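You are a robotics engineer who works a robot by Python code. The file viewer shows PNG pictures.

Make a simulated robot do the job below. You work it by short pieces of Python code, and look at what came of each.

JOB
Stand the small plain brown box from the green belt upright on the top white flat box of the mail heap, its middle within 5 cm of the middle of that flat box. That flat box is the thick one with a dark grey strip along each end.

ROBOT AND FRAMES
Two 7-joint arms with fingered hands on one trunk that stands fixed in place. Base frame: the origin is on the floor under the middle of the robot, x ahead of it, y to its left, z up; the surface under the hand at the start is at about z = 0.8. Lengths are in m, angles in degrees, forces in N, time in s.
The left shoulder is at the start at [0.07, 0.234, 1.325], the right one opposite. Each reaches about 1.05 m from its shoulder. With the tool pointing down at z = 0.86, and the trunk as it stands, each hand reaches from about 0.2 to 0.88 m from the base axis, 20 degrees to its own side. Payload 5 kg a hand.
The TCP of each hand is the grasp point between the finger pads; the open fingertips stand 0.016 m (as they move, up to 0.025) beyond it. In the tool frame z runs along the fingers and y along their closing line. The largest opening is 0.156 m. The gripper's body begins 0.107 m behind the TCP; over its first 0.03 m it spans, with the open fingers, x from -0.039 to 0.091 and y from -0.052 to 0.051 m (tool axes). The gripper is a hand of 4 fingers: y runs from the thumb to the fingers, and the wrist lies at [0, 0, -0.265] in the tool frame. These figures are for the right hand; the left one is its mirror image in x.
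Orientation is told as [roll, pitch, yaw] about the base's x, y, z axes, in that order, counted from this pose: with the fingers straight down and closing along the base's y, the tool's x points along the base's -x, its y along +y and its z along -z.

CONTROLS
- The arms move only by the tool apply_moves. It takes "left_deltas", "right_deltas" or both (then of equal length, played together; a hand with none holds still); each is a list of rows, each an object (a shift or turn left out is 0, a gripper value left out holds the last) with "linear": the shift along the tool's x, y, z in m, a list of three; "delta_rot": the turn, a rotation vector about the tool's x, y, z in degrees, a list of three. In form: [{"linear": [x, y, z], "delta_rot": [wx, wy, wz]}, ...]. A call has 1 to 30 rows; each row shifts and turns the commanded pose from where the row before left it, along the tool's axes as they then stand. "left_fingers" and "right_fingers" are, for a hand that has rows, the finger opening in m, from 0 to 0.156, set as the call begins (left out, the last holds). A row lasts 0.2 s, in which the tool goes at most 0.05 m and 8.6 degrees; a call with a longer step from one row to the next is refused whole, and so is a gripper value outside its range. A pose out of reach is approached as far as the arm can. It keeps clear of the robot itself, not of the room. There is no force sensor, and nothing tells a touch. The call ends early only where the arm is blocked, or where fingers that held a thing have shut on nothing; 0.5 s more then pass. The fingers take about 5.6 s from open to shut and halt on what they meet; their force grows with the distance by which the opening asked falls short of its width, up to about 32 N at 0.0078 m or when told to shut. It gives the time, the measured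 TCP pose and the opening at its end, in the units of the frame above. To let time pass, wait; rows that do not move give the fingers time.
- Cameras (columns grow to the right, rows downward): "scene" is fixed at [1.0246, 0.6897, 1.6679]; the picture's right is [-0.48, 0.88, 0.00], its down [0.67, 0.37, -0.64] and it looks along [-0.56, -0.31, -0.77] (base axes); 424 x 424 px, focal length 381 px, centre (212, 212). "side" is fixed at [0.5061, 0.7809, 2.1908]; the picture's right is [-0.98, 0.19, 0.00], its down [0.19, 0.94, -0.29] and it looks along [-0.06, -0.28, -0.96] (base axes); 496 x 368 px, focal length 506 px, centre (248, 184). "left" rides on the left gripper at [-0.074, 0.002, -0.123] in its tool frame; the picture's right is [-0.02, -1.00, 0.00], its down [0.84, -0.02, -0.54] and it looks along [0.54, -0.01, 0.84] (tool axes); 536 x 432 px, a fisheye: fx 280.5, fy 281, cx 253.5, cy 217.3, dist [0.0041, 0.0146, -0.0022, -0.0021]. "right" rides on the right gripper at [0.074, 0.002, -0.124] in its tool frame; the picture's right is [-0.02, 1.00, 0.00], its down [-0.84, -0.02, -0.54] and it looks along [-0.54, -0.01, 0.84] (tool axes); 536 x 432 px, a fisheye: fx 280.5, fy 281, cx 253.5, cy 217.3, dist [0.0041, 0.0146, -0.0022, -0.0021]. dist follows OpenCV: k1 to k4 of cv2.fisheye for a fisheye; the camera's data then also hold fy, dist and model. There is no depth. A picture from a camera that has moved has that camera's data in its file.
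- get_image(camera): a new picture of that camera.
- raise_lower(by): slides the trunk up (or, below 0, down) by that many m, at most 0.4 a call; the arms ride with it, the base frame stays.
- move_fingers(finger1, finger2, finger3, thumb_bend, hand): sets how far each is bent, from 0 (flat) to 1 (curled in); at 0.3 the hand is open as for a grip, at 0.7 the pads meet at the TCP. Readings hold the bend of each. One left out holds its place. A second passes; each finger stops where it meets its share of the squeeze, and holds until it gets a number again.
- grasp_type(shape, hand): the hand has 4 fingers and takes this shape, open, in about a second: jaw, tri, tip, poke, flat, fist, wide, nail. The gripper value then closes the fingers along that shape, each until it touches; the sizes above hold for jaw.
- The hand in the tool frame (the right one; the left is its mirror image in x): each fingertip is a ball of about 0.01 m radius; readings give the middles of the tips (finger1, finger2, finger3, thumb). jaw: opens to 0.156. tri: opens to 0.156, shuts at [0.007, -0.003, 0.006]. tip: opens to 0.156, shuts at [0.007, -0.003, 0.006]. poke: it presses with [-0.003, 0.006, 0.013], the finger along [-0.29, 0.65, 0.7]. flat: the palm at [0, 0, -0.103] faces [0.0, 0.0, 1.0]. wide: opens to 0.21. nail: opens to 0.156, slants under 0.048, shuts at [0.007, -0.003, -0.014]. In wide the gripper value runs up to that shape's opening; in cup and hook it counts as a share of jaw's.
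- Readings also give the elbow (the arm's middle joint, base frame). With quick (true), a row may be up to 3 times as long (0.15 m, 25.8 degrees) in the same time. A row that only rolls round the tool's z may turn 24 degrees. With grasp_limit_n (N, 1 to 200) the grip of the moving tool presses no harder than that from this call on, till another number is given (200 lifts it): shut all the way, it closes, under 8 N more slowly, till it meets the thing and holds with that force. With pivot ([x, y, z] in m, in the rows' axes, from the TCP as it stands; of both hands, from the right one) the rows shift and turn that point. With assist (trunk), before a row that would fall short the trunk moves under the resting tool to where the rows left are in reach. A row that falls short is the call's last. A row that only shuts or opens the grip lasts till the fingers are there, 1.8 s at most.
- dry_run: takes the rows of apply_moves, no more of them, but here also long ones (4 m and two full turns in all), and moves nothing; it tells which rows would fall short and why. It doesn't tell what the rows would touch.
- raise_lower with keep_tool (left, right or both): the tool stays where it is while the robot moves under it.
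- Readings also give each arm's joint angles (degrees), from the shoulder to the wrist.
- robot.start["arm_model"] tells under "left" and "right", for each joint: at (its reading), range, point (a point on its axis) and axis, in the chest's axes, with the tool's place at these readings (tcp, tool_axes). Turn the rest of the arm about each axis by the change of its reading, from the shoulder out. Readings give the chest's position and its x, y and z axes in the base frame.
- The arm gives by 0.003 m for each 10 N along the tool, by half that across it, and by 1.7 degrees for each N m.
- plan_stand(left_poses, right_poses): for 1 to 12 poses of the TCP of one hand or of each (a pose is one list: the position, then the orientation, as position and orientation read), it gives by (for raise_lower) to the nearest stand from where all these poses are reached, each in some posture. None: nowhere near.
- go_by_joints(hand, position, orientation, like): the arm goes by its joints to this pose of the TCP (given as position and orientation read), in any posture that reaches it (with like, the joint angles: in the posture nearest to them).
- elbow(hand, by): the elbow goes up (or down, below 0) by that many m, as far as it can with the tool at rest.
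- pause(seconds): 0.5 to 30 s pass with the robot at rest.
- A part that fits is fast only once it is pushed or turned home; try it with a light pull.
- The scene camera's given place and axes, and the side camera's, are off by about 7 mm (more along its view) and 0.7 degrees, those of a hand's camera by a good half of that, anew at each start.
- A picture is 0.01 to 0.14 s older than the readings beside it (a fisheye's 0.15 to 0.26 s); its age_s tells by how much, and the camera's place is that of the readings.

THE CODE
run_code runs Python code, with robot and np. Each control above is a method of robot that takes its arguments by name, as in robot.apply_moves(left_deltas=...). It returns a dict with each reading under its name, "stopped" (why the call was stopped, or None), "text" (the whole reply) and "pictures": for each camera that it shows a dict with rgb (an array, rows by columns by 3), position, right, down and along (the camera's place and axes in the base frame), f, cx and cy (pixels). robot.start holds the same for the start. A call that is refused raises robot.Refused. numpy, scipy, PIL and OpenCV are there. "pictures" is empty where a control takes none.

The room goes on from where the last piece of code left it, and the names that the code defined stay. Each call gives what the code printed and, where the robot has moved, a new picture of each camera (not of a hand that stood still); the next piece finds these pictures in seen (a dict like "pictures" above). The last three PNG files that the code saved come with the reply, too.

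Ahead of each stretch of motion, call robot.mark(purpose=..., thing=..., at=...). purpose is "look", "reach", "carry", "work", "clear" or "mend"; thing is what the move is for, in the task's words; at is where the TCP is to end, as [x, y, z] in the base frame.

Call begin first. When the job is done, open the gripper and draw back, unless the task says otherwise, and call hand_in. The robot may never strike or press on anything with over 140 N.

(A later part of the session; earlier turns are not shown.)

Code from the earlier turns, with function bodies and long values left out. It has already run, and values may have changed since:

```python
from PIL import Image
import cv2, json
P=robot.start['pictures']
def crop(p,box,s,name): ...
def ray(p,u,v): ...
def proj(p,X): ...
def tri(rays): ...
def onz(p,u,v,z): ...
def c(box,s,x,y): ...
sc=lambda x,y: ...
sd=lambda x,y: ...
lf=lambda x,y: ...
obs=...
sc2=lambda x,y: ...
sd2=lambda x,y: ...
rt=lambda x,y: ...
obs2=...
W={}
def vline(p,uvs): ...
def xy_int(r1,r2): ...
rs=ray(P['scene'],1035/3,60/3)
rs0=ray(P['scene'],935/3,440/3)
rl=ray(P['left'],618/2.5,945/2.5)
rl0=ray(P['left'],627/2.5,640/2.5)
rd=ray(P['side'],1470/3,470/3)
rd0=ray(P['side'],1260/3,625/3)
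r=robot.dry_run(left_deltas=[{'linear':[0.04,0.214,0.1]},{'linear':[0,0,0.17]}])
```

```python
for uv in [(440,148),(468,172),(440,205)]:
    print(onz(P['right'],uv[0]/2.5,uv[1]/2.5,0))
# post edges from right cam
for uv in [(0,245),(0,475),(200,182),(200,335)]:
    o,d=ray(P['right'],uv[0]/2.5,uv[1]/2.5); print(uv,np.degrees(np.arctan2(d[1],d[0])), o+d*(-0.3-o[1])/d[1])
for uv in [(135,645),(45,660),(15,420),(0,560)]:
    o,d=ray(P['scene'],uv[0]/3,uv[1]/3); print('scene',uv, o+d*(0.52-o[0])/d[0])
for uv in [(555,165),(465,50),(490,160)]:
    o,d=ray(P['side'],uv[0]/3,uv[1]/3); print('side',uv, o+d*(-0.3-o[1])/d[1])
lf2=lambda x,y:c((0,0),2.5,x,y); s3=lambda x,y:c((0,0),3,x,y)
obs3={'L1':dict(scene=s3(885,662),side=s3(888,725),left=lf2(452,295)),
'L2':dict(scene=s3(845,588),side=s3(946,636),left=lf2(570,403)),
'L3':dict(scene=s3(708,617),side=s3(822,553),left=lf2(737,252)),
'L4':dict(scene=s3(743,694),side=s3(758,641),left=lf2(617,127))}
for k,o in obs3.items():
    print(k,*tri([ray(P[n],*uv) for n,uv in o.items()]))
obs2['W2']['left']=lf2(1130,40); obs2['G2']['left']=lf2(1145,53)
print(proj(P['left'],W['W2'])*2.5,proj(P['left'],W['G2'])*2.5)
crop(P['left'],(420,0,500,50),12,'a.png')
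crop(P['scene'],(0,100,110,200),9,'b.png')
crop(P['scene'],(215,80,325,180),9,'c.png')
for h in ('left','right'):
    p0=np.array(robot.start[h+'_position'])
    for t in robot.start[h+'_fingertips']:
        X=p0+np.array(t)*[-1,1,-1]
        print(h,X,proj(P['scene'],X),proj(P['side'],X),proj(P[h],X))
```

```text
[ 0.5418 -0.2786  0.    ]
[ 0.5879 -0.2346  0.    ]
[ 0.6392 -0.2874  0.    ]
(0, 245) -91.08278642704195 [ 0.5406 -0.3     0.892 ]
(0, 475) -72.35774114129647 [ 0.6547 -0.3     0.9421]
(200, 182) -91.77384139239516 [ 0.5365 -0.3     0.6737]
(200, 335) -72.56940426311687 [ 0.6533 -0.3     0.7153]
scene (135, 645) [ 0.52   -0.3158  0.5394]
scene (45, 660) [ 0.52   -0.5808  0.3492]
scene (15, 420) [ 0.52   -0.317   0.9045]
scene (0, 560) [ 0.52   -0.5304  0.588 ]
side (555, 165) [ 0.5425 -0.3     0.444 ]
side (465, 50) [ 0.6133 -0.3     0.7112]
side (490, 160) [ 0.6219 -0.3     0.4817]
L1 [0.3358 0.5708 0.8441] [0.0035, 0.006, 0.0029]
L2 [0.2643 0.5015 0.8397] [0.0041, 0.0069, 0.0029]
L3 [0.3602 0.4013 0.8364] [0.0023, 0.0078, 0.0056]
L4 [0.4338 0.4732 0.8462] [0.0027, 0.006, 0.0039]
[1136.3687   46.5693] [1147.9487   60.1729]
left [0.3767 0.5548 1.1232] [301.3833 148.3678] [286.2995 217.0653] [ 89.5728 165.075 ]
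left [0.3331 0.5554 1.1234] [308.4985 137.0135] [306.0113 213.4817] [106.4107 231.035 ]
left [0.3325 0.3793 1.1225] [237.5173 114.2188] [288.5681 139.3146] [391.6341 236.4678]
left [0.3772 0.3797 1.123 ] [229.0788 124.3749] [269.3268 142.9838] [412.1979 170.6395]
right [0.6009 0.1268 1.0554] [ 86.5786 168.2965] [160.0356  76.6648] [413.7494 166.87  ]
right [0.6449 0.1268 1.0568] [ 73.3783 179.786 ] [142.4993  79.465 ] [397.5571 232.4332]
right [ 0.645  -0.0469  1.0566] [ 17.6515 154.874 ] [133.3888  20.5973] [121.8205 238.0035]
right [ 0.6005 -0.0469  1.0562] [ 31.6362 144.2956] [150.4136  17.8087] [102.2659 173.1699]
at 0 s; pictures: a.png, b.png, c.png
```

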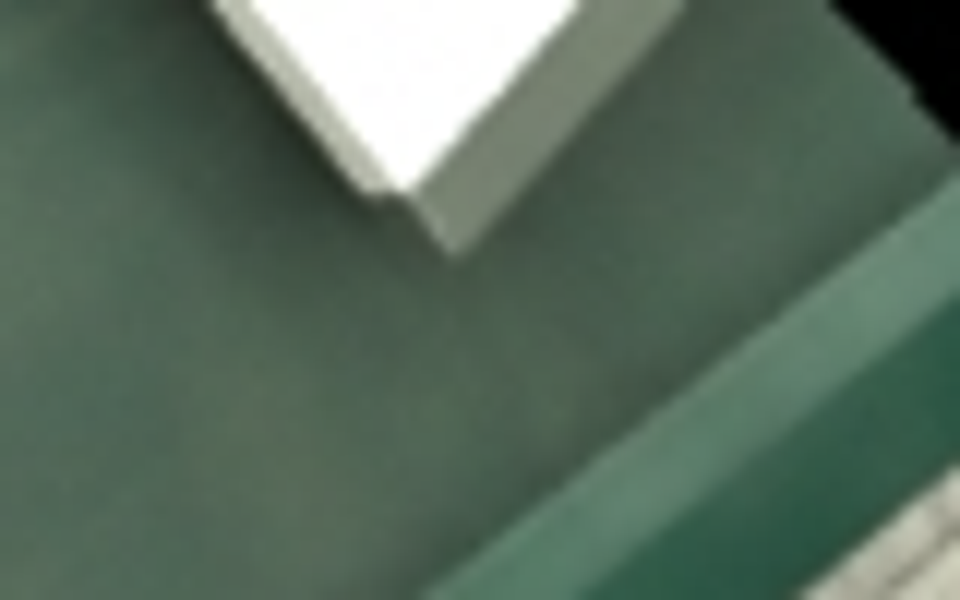

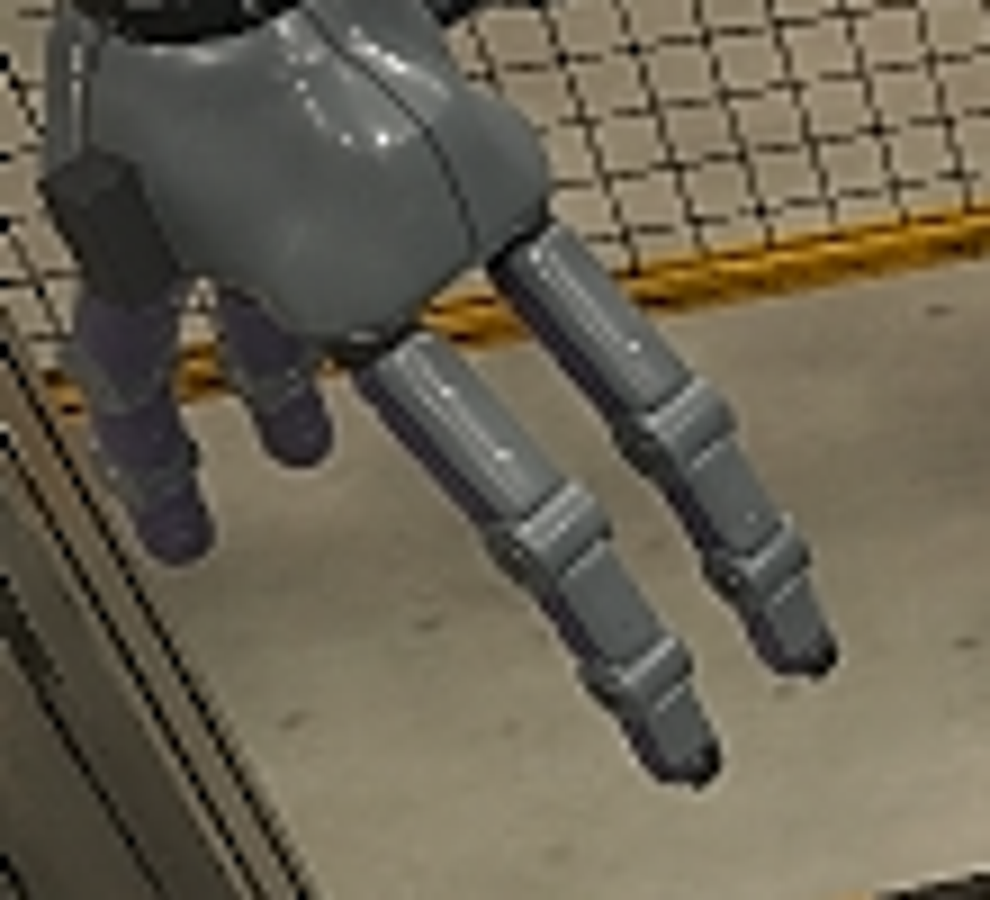

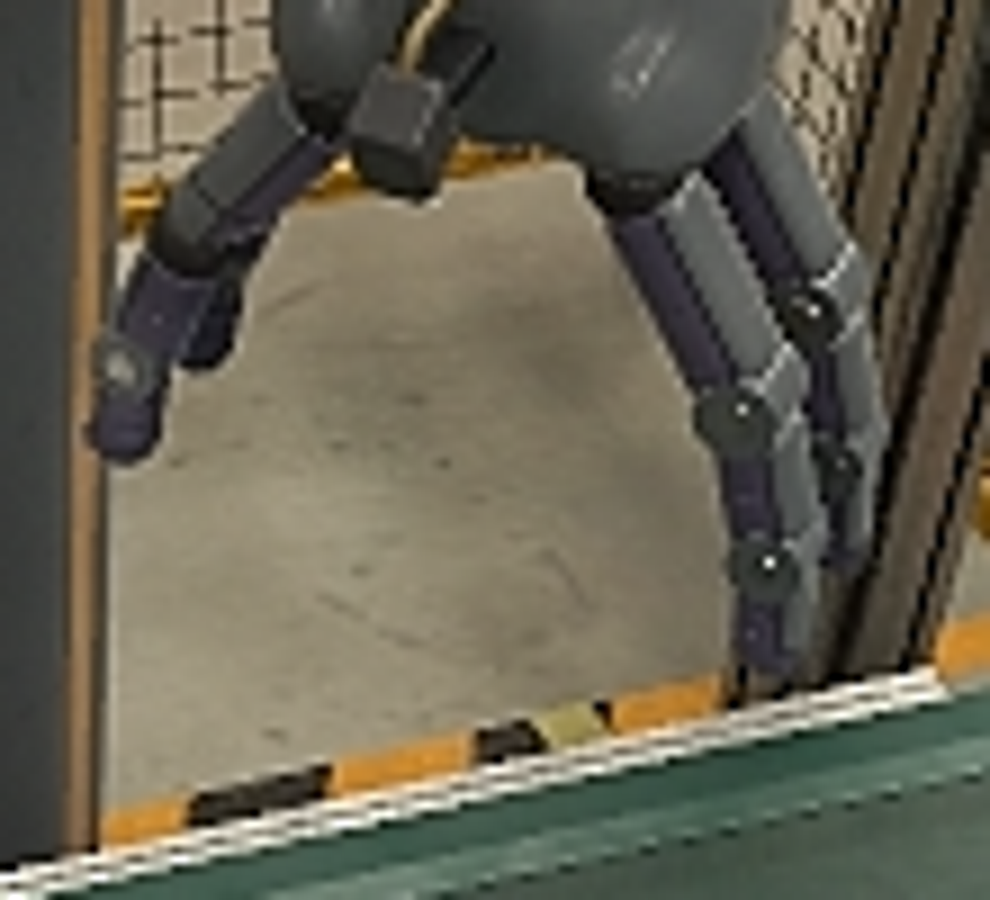

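```python
from scipy.optimize import least_squares
from scipy.spatial.transform import Rotation as Rot
obs2['W2']['left']=c((420,0),12,405,192); obs2['G2']['left']=c((420,0),12,455,262)
b1=lambda x,y:c((0,100),9,x,y); b2=lambda x,y:c((215,80),9,x,y)
known=[('scene',b1(797,643),[0.6009,0.1268,1.0560]),('scene',b1(680,750),[0.6449,0.1268,1.0564]),
('scene',b1(175,528),[0.645,-0.0469,1.0564]),('scene',b1(297,432),[0.6005,-0.0469,1.0564]),
('scene',b2(124,430),[0.3772,0.3797,1.123]),('scene',b2(203,342),[0.3325,0.3793,1.123]),
('side',s3(861,644),[0.3767,0.5548,1.123]),('side',s3(921,633),[0.3331,0.5554,1.123]),
('side',s3(481,220),[0.6009,0.1268,1.056]),('side',s3(428,228),[0.6449,0.1268,1.0564])]
def adj(p,v):
    R=Rot.from_rotvec(v[3:]).as_matrix();q=dict(p);q['position']=p['position']+v[:3]
    for k in('right','down','along'):q[k]=R@p[k]
    return q
def ba(cams,allobs,known):
    names=list(cams);keys=list(allobs)
    X0=[tri([ray(cams[n],*uv) for n,uv in allobs[k].items()])[0] for k in keys]
    def res(x):
        C={n:adj(cams[n],x[6*i:6*i+6]) for i,n in enumerate(names)};r=[]
        for i,n in enumerate(names):
            s=1 if n in('scene','side') else 0.6
            r+=list(x[6*i:6*i+3]/(0.005*s))+list(x[6*i+3:6*i+6]/np.radians(0.5*s))
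        for j,k in enumerate(keys):
            X=x[6*len(names)+3*j:][:3]
            for n,uv in allobs[k].items(): r+=list((proj(C[n],X)-uv)/0.5)
        for n,uv,X in known: r+=list((proj(C[n],X)-uv)/1.0)
        return np.array(r)
    s=least_squares(res,np.r_[np.zeros(6*len(names)),np.ravel(X0)])
    print('rms',np.sqrt(np.mean(s.fun**2)))
    return {n:adj(cams[n],s.x[6*i:6*i+6]) for i,n in enumerate(names)},{k:s.x[6*len(names)+3*j:][:3] for j,k in enumerate(keys)},s.x[:6*len(names)].reshape(-1,6)
allobs={**obs,**obs2,**obs3}
C,X,v=ba(P,allobs,known)
print(list(P),v)
for k in X:print(k,X[k])
top=np.array([X[k] for k in list(obs)[:4]]);print('box',top.mean(0),np.linalg.norm(top-np.roll(top,1,0),axis=1))
d=top[0]+top[1]-top[2]-top[3];print('yaw',np.degrees(np.arctan2(d[1],d[0])))
Wp=np.array([X[k] for k in ('W1','W2','W3','W4')]);print('flat',Wp.mean(0),np.linalg.svd(Wp-Wp.mean(0))[2][2])
```

```text
rms 0.5067076077371927
['scene', 'right', 'left', 'side'] [[ 0.0028  0.0018  0.0045 -0.0075 -0.0001 -0.0056]
 [-0.0009  0.0012  0.0025  0.001  -0.0004  0.0045]
 [-0.0014 -0.0033  0.0025  0.0023  0.0033 -0.0013]
 [ 0.0015 -0.001  -0.0026  0.0063  0.0009  0.0015]]
A(+x,-y) [0.3679 0.6293 0.8907]
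B(+x,+y) [0.378  0.7273 0.8909]
C(-x,+y) [0.2599 0.739  0.8907]
D(-x,-y) [0.2496 0.6414 0.8901]
Ab [0.3678 0.6298 0.8018]
Bb [0.3764 0.7268 0.7975]
W1 [0.7275 0.0167 0.8361]
W2 [0.5445 0.14   0.819 ]
W3 [0.7085 0.3853 0.824 ]
W4 [0.8921 0.262  0.8418]
G1 [0.7201 0.0055 0.8346]
G2 [0.5375 0.1296 0.8194]
G3 [0.7146 0.3946 0.8232]
G4 [0.8988 0.2705 0.838 ]
env [ 0.7609 -0.0601  0.8105]
L1 [0.3333 0.5726 0.8411]
L2 [0.2618 0.5027 0.839 ]
L3 [0.36   0.4036 0.8394]
L4 [0.4317 0.4745 0.844 ]
box [0.3139 0.6843 0.8906] [0.1189 0.0986 0.1186 0.0981]
yaw -5.75089050956426
flat [0.7181 0.201  0.8302] [-0.0756  0.029   0.9967]
at 0 s; pictures: none, as the robot has not moved
```

```python
def cropg(p,box,s,name,g=0.55):
    a=(255*(p['rgb']/255.)**g).astype(np.uint8)
    im=Image.fromarray(a).crop(box); im.resize((im.width*s,im.height*s),Image.BICUBIC).save(name)
def avg(cam,n=8):
    ps=[robot.get_image(camera=cam)['pictures'][cam] for i in range(n)]
    q=dict(ps[0]);q['rgb']=np.mean([p['rgb'] for p in ps],0).astype(np.uint8);return q
S0=avg('scene',3);D0=avg('side',3)
cropg(S0,(90,0,290,110),7,'a.png',0.7)
cropg(D0,(100,0,400,150),5,'b.png',0.5)
cropg(D0,(300,0,496,150),6,'c.png',0.6)
for n,Xp in dict(chest=[0,0,1.324],lsh=[0.07,0.234,1.325],lsh0=[0.07,0.157,1.325],rsh=[0.07,-0.234,1.325],relb=[0.4,-0.326,1.245],lelb=[-0.051,0.5075,1.517],lw=[0.355,0.467,1.394],rw=[0.623,0.04,1.327]).items():
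    print(n,proj(C['scene'],Xp),proj(C['side'],Xp))
```

```text
chest [169.8422 -46.8527] [410.5912 -90.7715]
lsh [234.2706 -24.9249] [410.1007   7.4033]
lsh0 [207.1293 -29.9992] [399.385  -24.6516]
rsh [ 87.6271 -52.3411] [ 351.1939 -168.8108]
relb [-15.1981  14.5022] [ 202.1951 -145.8142]
lelb [ 383.4034 -126.3204] [580.5274  69.5633]
lw [283.6128   6.6304] [299.6452 126.0595]
rw [ 4.2397 54.8878] [120.6542 -28.9592]
at 0 s; pictures: a.png, b.png, c.png
```

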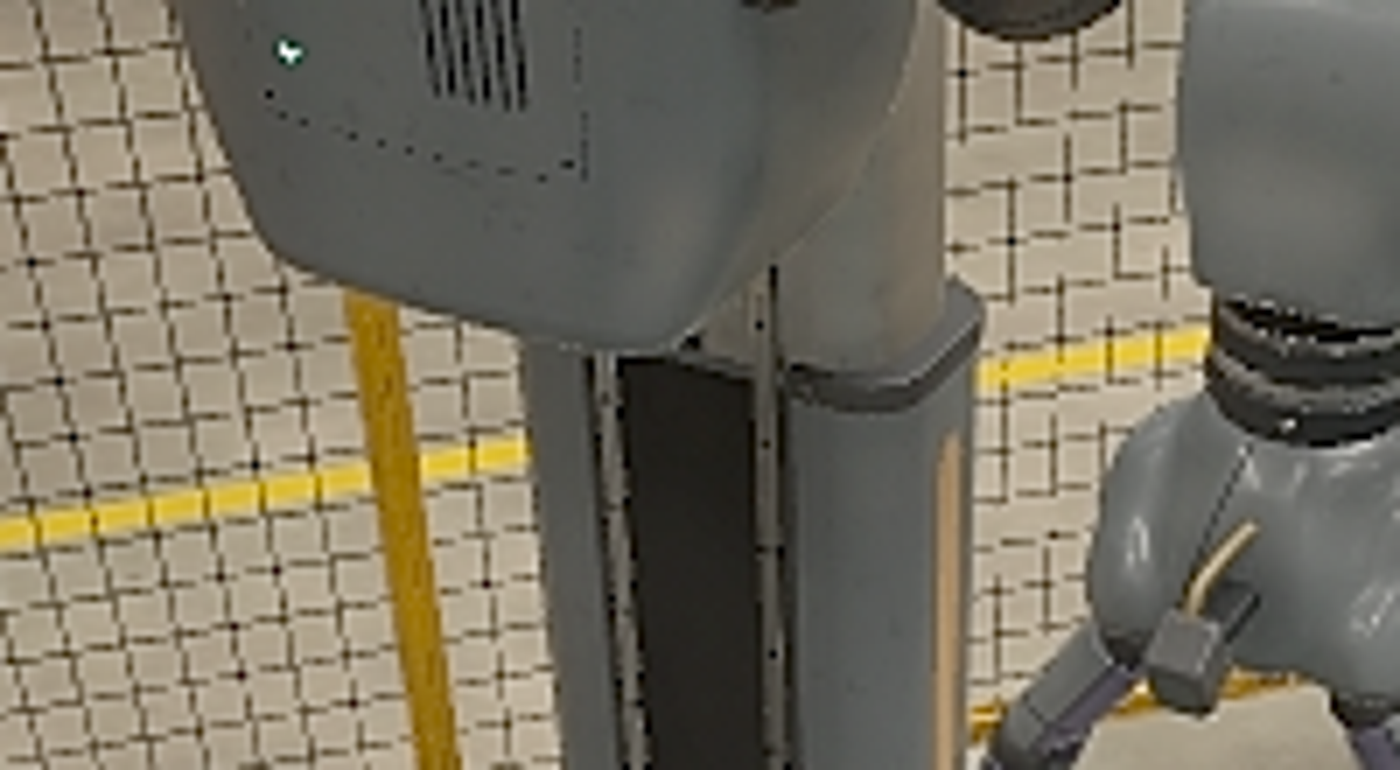

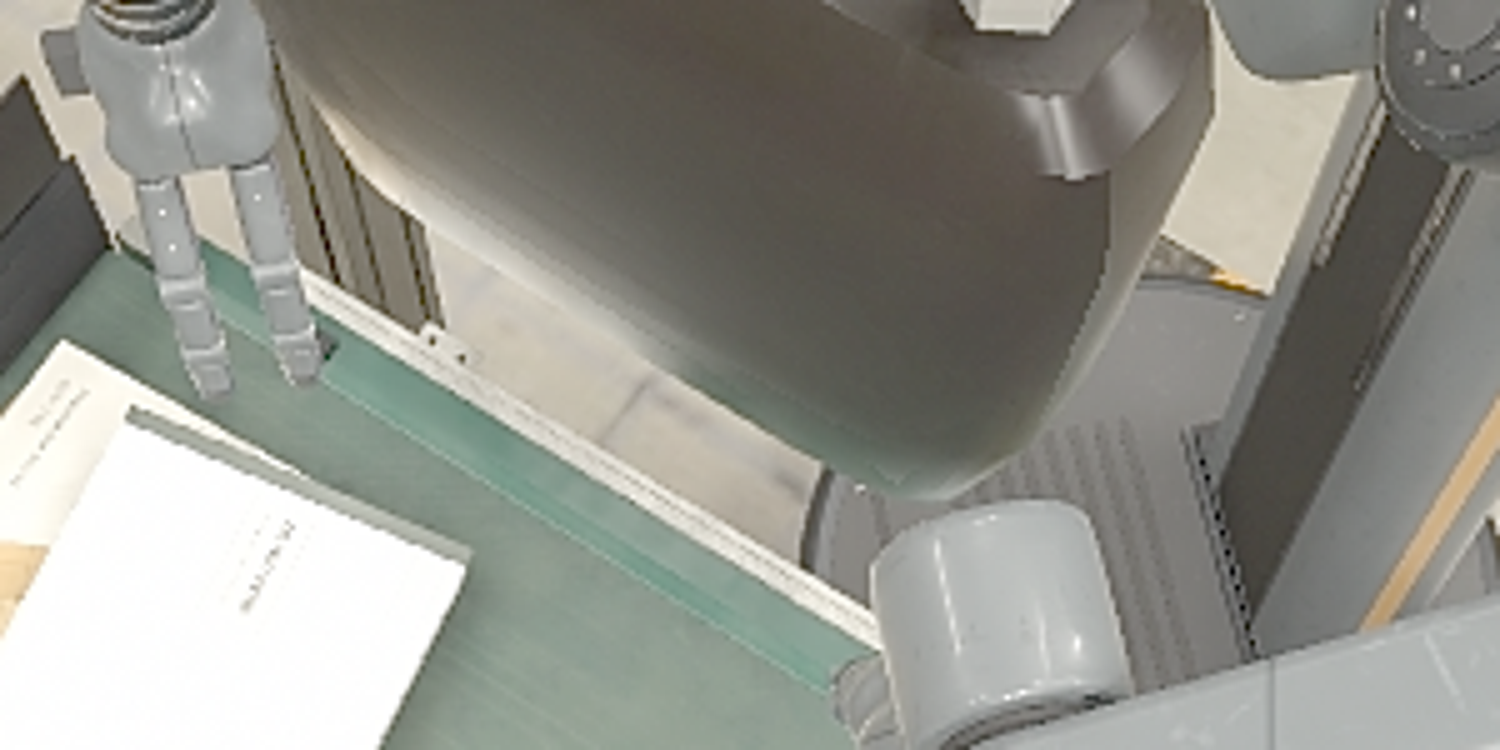

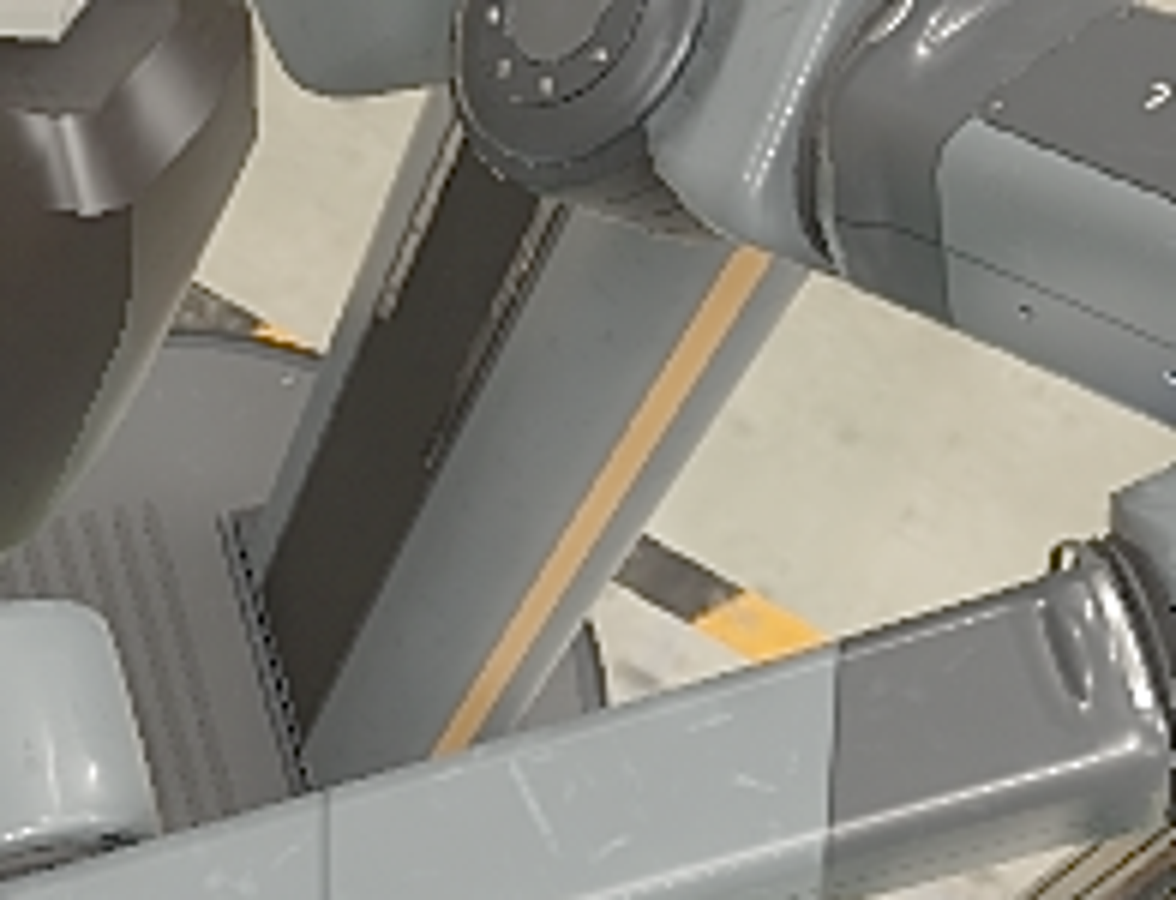

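```python
sil=[(153,0),(160,18),(175,37),(230,70),(275,98),(290,100),(307,86),(325,58),(343,22),(342,0),(250,40),(250,0)]
low=[]
for uv in sil:
    o,d=ray(C['side'],*uv)
    for t in np.arange(0.2,1.6,0.005):
        Xp=o+t*d;q=proj(C['scene'],Xp)
        if 0<=q[0]<424 and q[1]>=0: low.append(Xp);print(uv,Xp,q);break
AM=robot.start['arm_model']
def fk(h,q,chest=np.array([0.001,0,1.3243])):
    m=AM[h];R=np.eye(3);t=np.zeros(3);pts=[]
    for a,p,q0,qq in zip(m['axis'],m['point'],m['at'],q):
        a=np.array(a);a/=np.linalg.norm(a);p=np.array(p)
        pts.append(R@p+t+chest)
        Ri=Rot.from_rotvec(a*np.radians(qq-q0)).as_matrix()
        t=R@(p-Ri@p)+t;R=R@Ri
    return R@np.array(m['tcp'])+t+chest,R@np.array(m['tool_axes']).T,np.array(pts)
R0=np.diag([-1.,1,-1])
def Rof(rpy): return Rot.from_euler('xyz',rpy,degrees=True).as_matrix()@R0
def rpy(R): return Rot.from_matrix(R@R0.T).as_euler('xyz',degrees=True)
def ik(h,p,R,q0,ez=None):
    lo,hi=np.array(AM[h]['range']).T
    def res(q):
        pp,RR,pts=fk(h,q)
        r=list((pp-p)*1000)+list(Rot.from_matrix(RR@R.T).as_rotvec()*300)+list((q-q0)*0.01)
        if ez is not None:r.append((pts[3][2]-ez)*300)
        return r
    return least_squares(res,np.clip(q0,lo+.1,hi-.1),bounds=(lo,hi)).x
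qs=np.array(robot.start['left_joint angles'])
G=np.array([0.314,0.684,0.853])
way=[np.array(robot.start['left_position']),G+[0,0,0.11],G,G+[0,0,0.09],np.array([0.712,0.203,0.95]),np.array([0.714,0.203,0.885])]
yw=[0,-5.8,-5.8,-5.8,-33,-33]
q=qs.copy()
for i in range(len(way)-1):
    for s in np.linspace(0,1,9)[1:]:
        q=ik('left',way[i]*(1-s)+way[i+1]*s,Rof([0,0,yw[i]*(1-s)+yw[i+1]*s]),q)
        if s in(0.5,1):print(i,s,q.round(0),fk('left',q)[2][3])
q=qs.copy()
for ez in (1.5,1.45,1.4,1.35,1.3,1.25,1.2,1.15):
    q=ik('left',G+[0,0,0.14],Rof([0,0,-5.8]),q,ez);print(ez,q.round(0),fk('left',q)[2][3])
```

```text
(153, 0) [0.5613 0.1972 1.4272] [78.4747  0.0756]
(160, 18) [0.5545 0.2368 1.4286] [100.7488   2.2791]
(175, 37) [0.5346 0.2819 1.4331] [131.4203   0.0196]
(230, 70) [0.453  0.3519 1.4156] [197.5263   1.4149]
(275, 98) [0.3866 0.4123 1.4035] [247.6107   1.4965]
(290, 100) [0.3607 0.4168 1.3946] [255.8196   1.966 ]
(307, 86) [0.3219 0.3879 1.3769] [249.4694   1.5459]
(325, 58) [0.2692 0.3241 1.3482] [231.1556   1.187 ]
(343, 22) [0.2037 0.231  1.3092] [207.3349   1.2185]
(342, 0) [0.1872 0.1695 1.2929] [188.5459   1.1216]
(250, 40) [0.4048 0.2852 1.3897] [179.3914   0.0044]
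(250, 0) [0.3845 0.1839 1.3635] [142.1133   0.8111]
0 0.5 [  38.  130.  -64.  115.  -67.   63. -107.] [-0.0445  0.5208  1.4936]
0 1.0 [  38.  122.  -77.   98.  -66.   56. -124.] [-0.0205  0.5496  1.4517]
1 0.5 [  37.  116.  -80.   95.  -67.   51. -123.] [-0.0016  0.5625  1.4291]
1 1.0 [  36.  111.  -84.   91.  -68.   46. -123.] [0.0191 0.5737 1.4022]
2 0.5 [  37.  115.  -81.   94.  -67.   50. -123.] [0.0021 0.5647 1.4246]
2 1.0 [  38.  120.  -78.   97.  -66.   54. -124.] [-0.0137  0.5544  1.4441]
3 0.5 [ 42.  86. -55. 101. -96.  79. -95.] [0.1214 0.5816 1.2974]
3 1.0 [  64.   37.  -61.   68. -114.   93.  -98.] [0.3467 0.4192 1.2065]
4 0.5 [  62.   36.  -62.   66. -115.   90.  -98.] [0.3451 0.4145 1.196 ]
4 1.0 [  60.   35.  -63.   64. -116.   87.  -99.] [0.3441 0.4083 1.1857]
1.5 [  25.  127.  -70.  100.  -55.   52. -128.] [0.0002 0.5312 1.5   ]
1.45 [  44.  123.  -76.   99.  -68.   61. -123.] [-0.0377  0.5448  1.45  ]
1.4 [  62.  121.  -85.   98.  -78.   69. -120.] [-0.0628  0.5511  1.4   ]
1.35 [  80.  121.  -93.   98.  -86.   77. -119.] [-0.0783  0.5522  1.35  ]
1.3 [  97.  122. -102.   98.  -94.   85. -119.] [-0.0857  0.5487  1.3   ]
1.25 [ 112.  124. -108.   98. -102.   92. -120.] [-0.0852  0.541   1.25  ]
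1.2 [ 126.  128. -113.   98. -110.   99. -123.] [-0.0767  0.5288  1.2   ]
1.15 [ 140.  133. -116.   99. -120.  107. -126.] [-0.0589  0.5114  1.15  ]
at 0 s; pictures: none, as the robot has not moved
```

```python
from scipy.spatial.transform import Slerp
cmd={h:(np.array(robot.start[h+'_position']),Rof(robot.start[h+'_orientation'])) for h in('left','right')}
def bez(pts,n,ease=True):
    from math import comb
    pts=np.array(pts,float);k=len(pts)-1
    u=np.linspace(0,1,400);B=sum(comb(k,i)*(u**i*(1-u)**(k-i))[:,None]*pts[i] for i in range(k+1))
    L=np.r_[0,np.cumsum(np.linalg.norm(np.diff(B,axis=0),axis=1))]
    w=np.ones(n)
    if ease and n>=5: w[0]=w[-1]=0.4;w[1]=w[-2]=0.8
    s=np.cumsum(w)/w.sum()
    return np.array([np.interp(s*L[-1],L,B[:,j]) for j in range(3)]).T,s
def path(h,ctrl,R1,n,ease=True,frm=None):
    p0,Ra=frm or cmd[h]
    ps,s=bez([p0]+list(ctrl),n,ease)
    sl=Slerp([0,1],Rot.from_matrix([Ra,R1]))
    return [(p,sl(min(1,si)).as_matrix()) for p,si in zip(ps,s)]
def rows(h,poses):
    p,R=cmd[h];out=[]
    for p1,R1 in poses:
        out.append({'linear':(R.T@(p1-p)).tolist(),'delta_rot':np.degrees(Rot.from_matrix(R.T@R1).as_rotvec()).tolist()});p,R=p1,R1
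    return out
def show(r):
    for k in r:
        if k not in('text','pictures','chest axes'):print(k,r[k])
def go(left=None,right=None,**kw):
    if left:kw['left_deltas']=rows('left',left)
    if right:kw['right_deltas']=rows('right',right)
    r=robot.apply_moves(**kw)
    if left:cmd['left']=left[-1]
    if right:cmd['right']=right[-1]
    show(r);return r
Rg=Rof([0,0,-5.8]);H=G+[0,0,0.10]
pl=path('left',[[0.325,0.63,1.09],[0.314,0.684,1.04],H],Rg,10)
pr=path('right',[[0.50,-0.02,1.045]],Rof([0,0,0]),10)
q=np.array(robot.start['right_joint angles'])
for p,R in pr:
    q=ik('right',p,R,q);pts=fk('right',q)[2];print(q.round(0),pts[3],pts[4])
print(robot.dry_run(left_deltas=rows('left',pl),right_deltas=rows('right',pr))['text'])
print(robot.dry_run(left_deltas=rows('left',pl+[(G,Rg),(H,Rg),(np.array([0.71,0.203,0.95]),Rof([0,0,-33])),(np.array([0.714,0.203,0.885]),Rof([0,-4.5,-33]))]))['text'])
```

```text
[  74.   21.  -73.   97.   77. -102.  -17.] [ 0.4003 -0.3302  1.2422] [ 0.4701 -0.2118  1.2641]
[  74.   23.  -73.  100.   77. -103.  -16.] [ 0.3965 -0.3401  1.2392] [ 0.4637 -0.2204  1.2616]
[  73.   25.  -73.  104.   77. -103.  -14.] [ 0.3914 -0.3521  1.2358] [ 0.4555 -0.2308  1.2586]
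[  72.   27.  -73.  108.   77. -103.  -13.] [ 0.386  -0.3637  1.2326] [ 0.4471 -0.2409  1.2559]
[  71.   29.  -73.  111.   77. -103.  -12.] [ 0.3803 -0.3749  1.2298] [ 0.4386 -0.2508  1.2533]
[  70.   31.  -73.  114.   77. -103.  -10.] [ 0.3742 -0.3858  1.2272] [ 0.4298 -0.2605  1.251 ]
[  70.   33.  -73.  117.   77. -103.   -9.] [ 0.3679 -0.3965  1.225 ] [ 0.4208 -0.27    1.2488]
[  69.   34.  -72.  121.   78. -103.   -8.] [ 0.3613 -0.4069  1.223 ] [ 0.4116 -0.2793  1.2469]
[  68.   36.  -72.  123.   78. -103.   -7.] [ 0.3559 -0.415   1.2217] [ 0.4041 -0.2866  1.2454]
[  68.   37.  -72.  124.   78. -103.   -7.] [ 0.3531 -0.419   1.2211] [ 0.4003 -0.2903  1.2448]
every row is in reach
left fingertips at the last pose, as now bent (base frame): [[0.345, 0.769, 0.945], [0.301, 0.773, 0.945], [0.283, 0.598, 0.945], [0.327, 0.594, 0.945]]
right fingertips at the last pose, as now bent (base frame): [[0.477, 0.066, 1.04], [0.521, 0.066, 1.04], [0.521, -0.108, 1.04], [0.477, -0.108, 1.04]]
every row is in reach
left fingertips at the last pose, as now bent (base frame): [[0.78, 0.263, 0.879], [0.743, 0.287, 0.875], [0.647, 0.14, 0.875], [0.684, 0.116, 0.879]]
at 0 s; pictures: scene, side
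```

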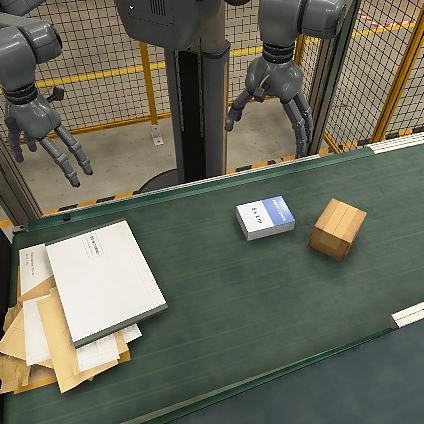

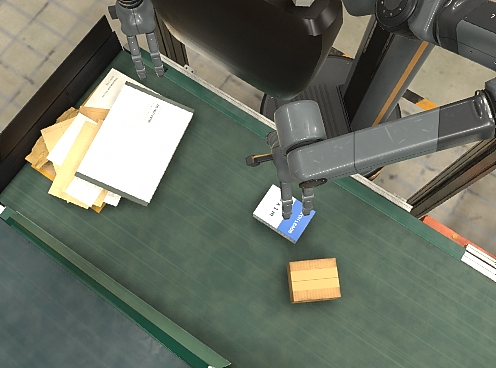

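```python
robot.mark(purpose='reach',thing='small plain brown box',at=G.tolist())
r=go(left=pl,right=pr,left_fingers=0.136)
```

```text
stopped None
time_s 2.5
left_position [0.3139, 0.6827, 0.9499]
left_orientation [-0.3, -0.1, -5.6]
left_grip_width 0.1357
left_shape jaw
left_bend [0.35, 0.35, 0.35, 0.36]
left_fingertips [[-0.0215, 0.0771, 0.0075], [0.0219, 0.0771, 0.0071], [0.022, -0.0766, 0.007], [-0.022, -0.0779, 0.0065]]
left_joint angles [39.3, 120.2, -77.9, 97.1, -66.8, 55.6, -123.4]
left_elbow [-0.0184, 0.5527, 1.447]
right_position [0.5001, -0.0203, 1.0451]
right_orientation [0.1, 0.1, -0.1]
right_grip_width 0.1558
right_shape jaw
right_bend [0.3, 0.3, 0.3, 0.3]
right_fingertips [[0.0218, 0.087, 0.007], [-0.0222, 0.087, 0.0056], [-0.0223, -0.0867, 0.0058], [0.0222, -0.0867, 0.0062]]
right_joint angles [71.3, 37.7, -75.3, 124.3, 79.4, -100.7, -6.2]
right_elbow [0.3564, -0.4227, 1.2417]
left joints allow a turn about the tool's z of [50.0, -350.0]
right joints allow a turn about the tool's z of [180.0, -160.0]
trunk travel left (down, up) [-0.711, 0.229]
chest position [0.0012, -0.0001, 1.3244]
at 3 s; pictures: scene, right, left, side
```

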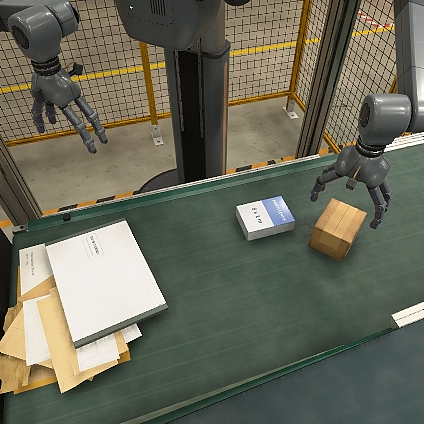

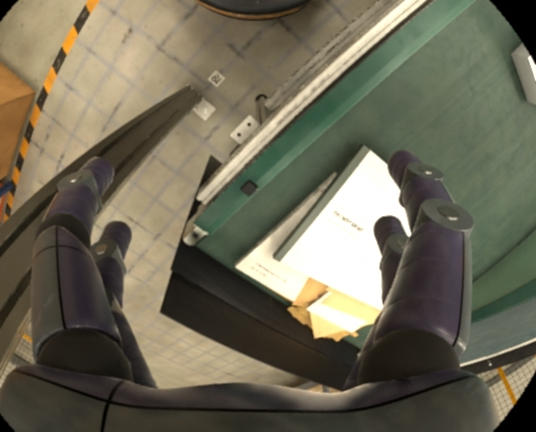

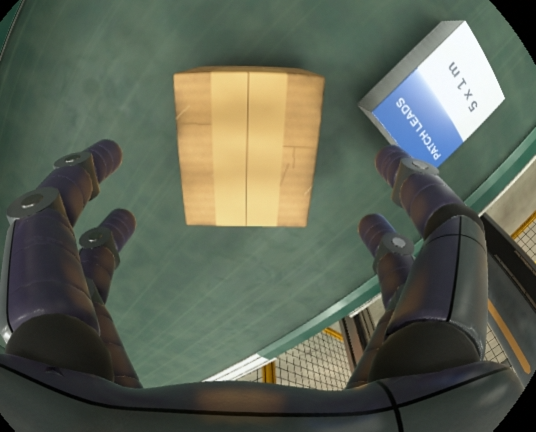

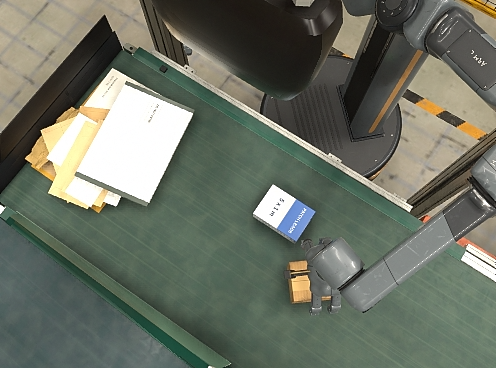

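```python
L1=seen['left'];R1p=seen['right']
L1a=adj(L1,v[2])
for cam in (L1,L1a):
    cs=np.array([onz(cam,*uv,0.8906) for uv in [(325,78),(174,75),(186,225),(306,226)]]);print(cs,cs.mean(0))
    d=cs[0]+cs[1]-cs[2]-cs[3];print(np.degrees(np.arctan2(d[1],d[0])), onz(cam,371,112,0.841))
crop(L1,(140,40,400,260),4,'a.png')
crop(R1p,(220,130,420,350),5,'b.png')
```

```text
[[0.3701 0.632  0.8906]
 [0.3798 0.7281 0.8906]
 [0.2648 0.7405 0.8906]
 [0.2563 0.644  0.8906]] [0.3178 0.6861 0.8906]
-6.113805155471972 [0.3367 0.5775 0.841 ]
[[0.3678 0.6285 0.8906]
 [0.3778 0.7259 0.8906]
 [0.2609 0.7388 0.8906]
 [0.2522 0.6408 0.8906]] [0.3147 0.6835 0.8906]
-6.190216217201027 [0.3339 0.5737 0.841 ]
at 3 s; pictures: a.png, b.png
```

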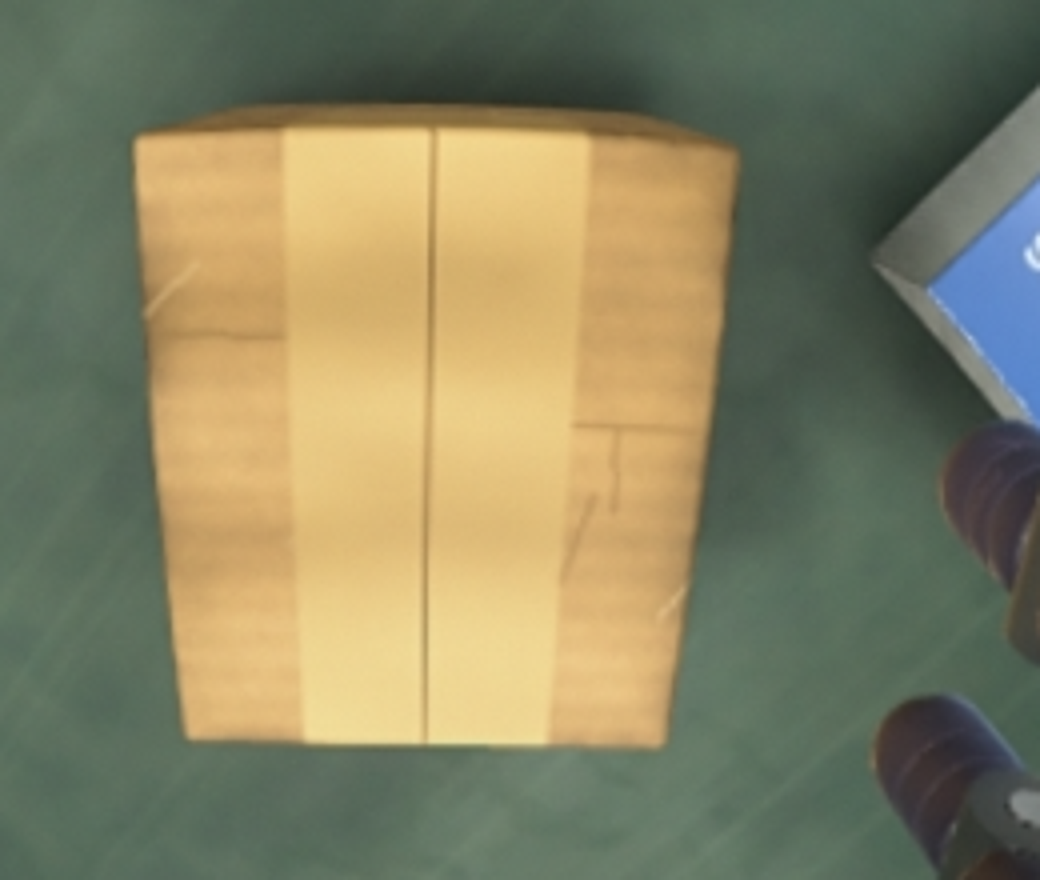

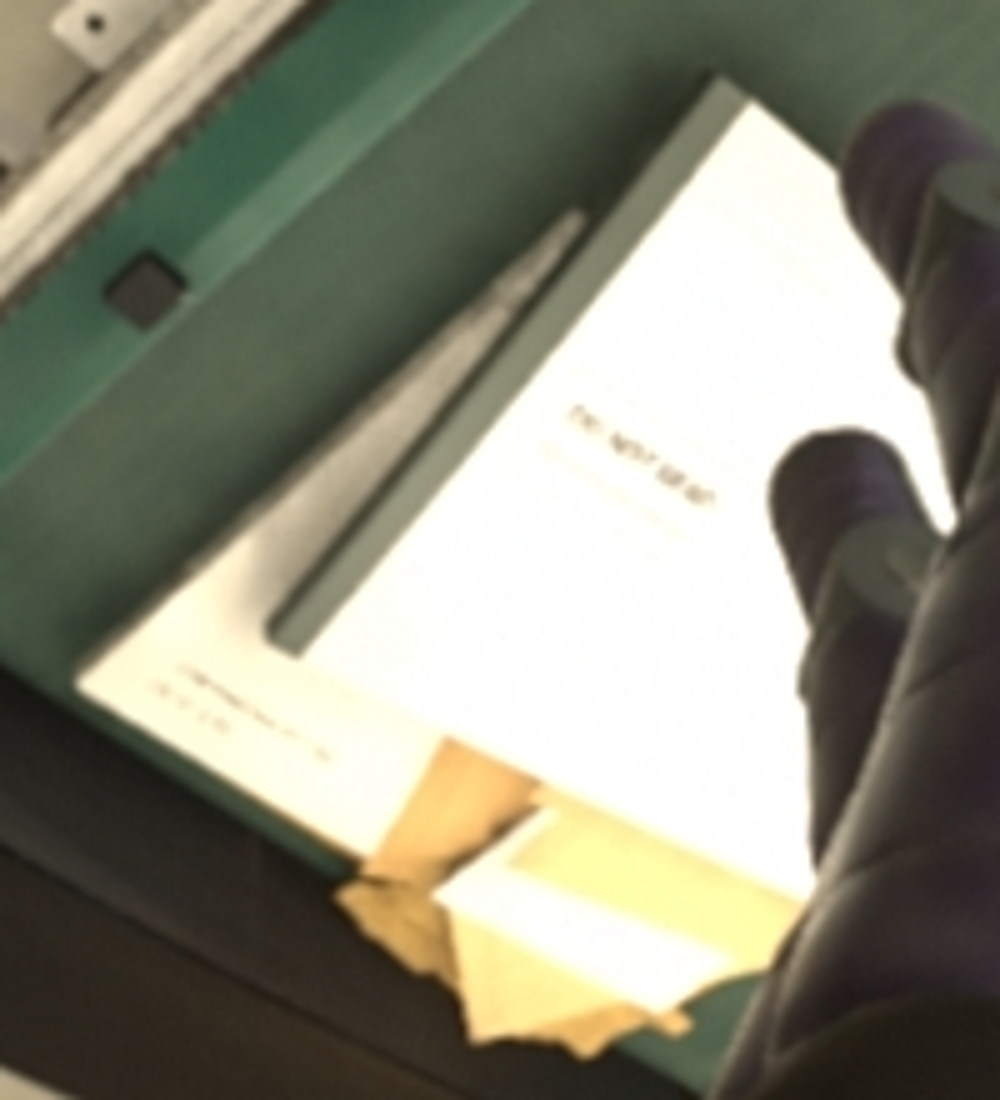

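```python
cmd['left']=(cmd['left'][0]-[0,0.001,0.0026],cmd['left'][1])
G=np.array([0.3143,0.6838,0.855])
robot.mark(purpose='reach',thing='small plain brown box',at=G.tolist())
r=go(left=path('left',[G],Rg,5))
if r['stopped'] is None:
    r=go(left=[(G,Rg)],left_fingers=0.0,grasp_limit_n=20)
```

```text
stopped None
time_s 4.0
left_position [0.3146, 0.6834, 0.854]
left_orientation [-0.3, -0.1, -5.6]
left_grip_width 0.1357
left_shape jaw
left_bend [0.35, 0.35, 0.35, 0.36]
left_fingertips [[-0.022, 0.0778, 0.0058], [0.0219, 0.0771, 0.0071], [0.022, -0.0766, 0.007], [-0.022, -0.0779, 0.0065]]
left_joint angles [36.4, 110.7, -83.8, 91.1, -67.7, 46.5, -123.3]
left_elbow [0.0169, 0.5749, 1.403]
right_position [0.5001, -0.0201, 1.0453]
right_orientation [0.1, 0.1, 0.0]
right_grip_width 0.1558
right_shape jaw
right_bend [0.3, 0.3, 0.3, 0.3]
right_fingertips [[0.0218, 0.087, 0.007], [-0.0222, 0.087, 0.0056], [-0.0223, -0.0867, 0.0058], [0.0222, -0.0867, 0.0062]]
right_joint angles [71.3, 37.6, -75.3, 124.3, 79.5, -100.7, -6.2]
right_elbow [0.3564, -0.4227, 1.2417]
left joints allow a turn about the tool's z of [50.0, -360.0]
trunk travel left (down, up) [-0.711, 0.229]
chest position [0.001, -0.0001, 1.3244]
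stopped None
time_s 9.5
left_position [0.3145, 0.6832, 0.8543]
left_orientation [-0.3, -0.1, -5.6]
left_grip_width 0.0497
left_shape jaw
left_bend [0.37, 0.71, 0.71, 0.55]
left_fingertips [[-0.0216, 0.0741, 0.0068], [0.0221, 0.0069, 0.0054], [0.0225, -0.0064, 0.0051], [-0.0229, -0.0375, 0.0059]]
left_joint angles [36.4, 110.7, -83.8, 91.2, -67.7, 46.5, -123.3]
left_elbow [0.0188, 0.5716, 1.4019]
right_position [0.5001, -0.0201, 1.0453]
right_orientation [0.1, 0.1, 0.0]
right_grip_width 0.1558
right_shape jaw
right_bend [0.3, 0.3, 0.3, 0.3]
right_fingertips [[0.0218, 0.087, 0.007], [-0.0222, 0.087, 0.0056], [-0.0223, -0.0867, 0.0058], [0.0222, -0.0867, 0.0062]]
right_joint angles [71.4, 37.6, -75.3, 124.3, 79.5, -100.7, -6.2]
right_elbow [0.3564, -0.4227, 1.2417]
left joints allow a turn about the tool's z of [50.0, -360.0]
trunk travel left (down, up) [-0.711, 0.229]
chest position [0.001, -0.0001, 1.3244]
at 9 s; pictures: scene, left, side
```

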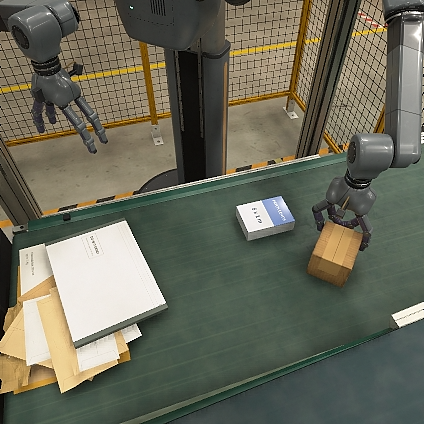

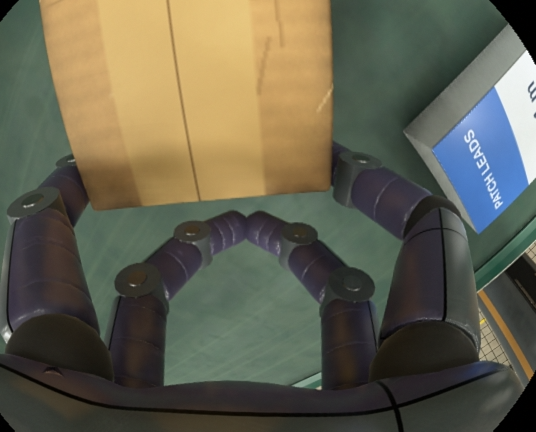

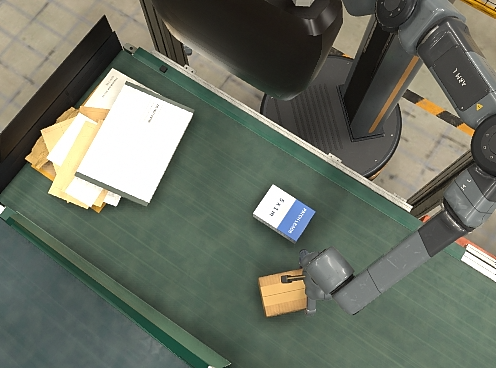

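```python
crop(seen['scene'],(280,170,400,300),8,'a.png')
crop(seen['side'],(240,230,370,330),8,'b.png')
crop(seen['left'],(0,0,536,432),2,'c.png')
print(r['text'])
S2=seen['scene'];D2=seen['side'];L2=seen['left']
```

```text
time_s: 9.5
left_position: [0.3145, 0.6832, 0.8543]
left_orientation: [-0.3, -0.1, -5.6]
left_grip_width: 0.0497
left_shape: jaw
left_bend: [0.37, 0.71, 0.71, 0.55]
left_fingertips: [[-0.0216, 0.0741, 0.0068], [0.0221, 0.0069, 0.0054], [0.0225, -0.0064, 0.0051], [-0.0229, -0.0375, 0.0059]]
left_joint angles: [36.4, 110.7, -83.8, 91.2, -67.7, 46.5, -123.3]
left_elbow: [0.0188, 0.5716, 1.4019]
right_position: [0.5001, -0.0201, 1.0453]
right_orientation: [0.1, 0.1, 0.0]
right_grip_width: 0.1558
right_shape: jaw
right_bend: [0.3, 0.3, 0.3, 0.3]
right_fingertips: [[0.0218, 0.087, 0.007], [-0.0222, 0.087, 0.0056], [-0.0223, -0.0867, 0.0058], [0.0222, -0.0867, 0.0062]]
right_joint angles: [71.4, 37.6, -75.3, 124.3, 79.5, -100.7, -6.2]
right_elbow: [0.3564, -0.4227, 1.2417]
left joints allow a turn about the tool's z of: [50.0, -360.0]
trunk travel left (down, up): [-0.711, 0.229]
chest position: [0.001, -0.0001, 1.3244]
chest axes: [[1.0, 0.0, -0.0001], [0.0, 1.0, -0.0002], [0.0001, 0.0002, 1.0]]
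at 9 s; pictures: a.png, b.png, c.png
```

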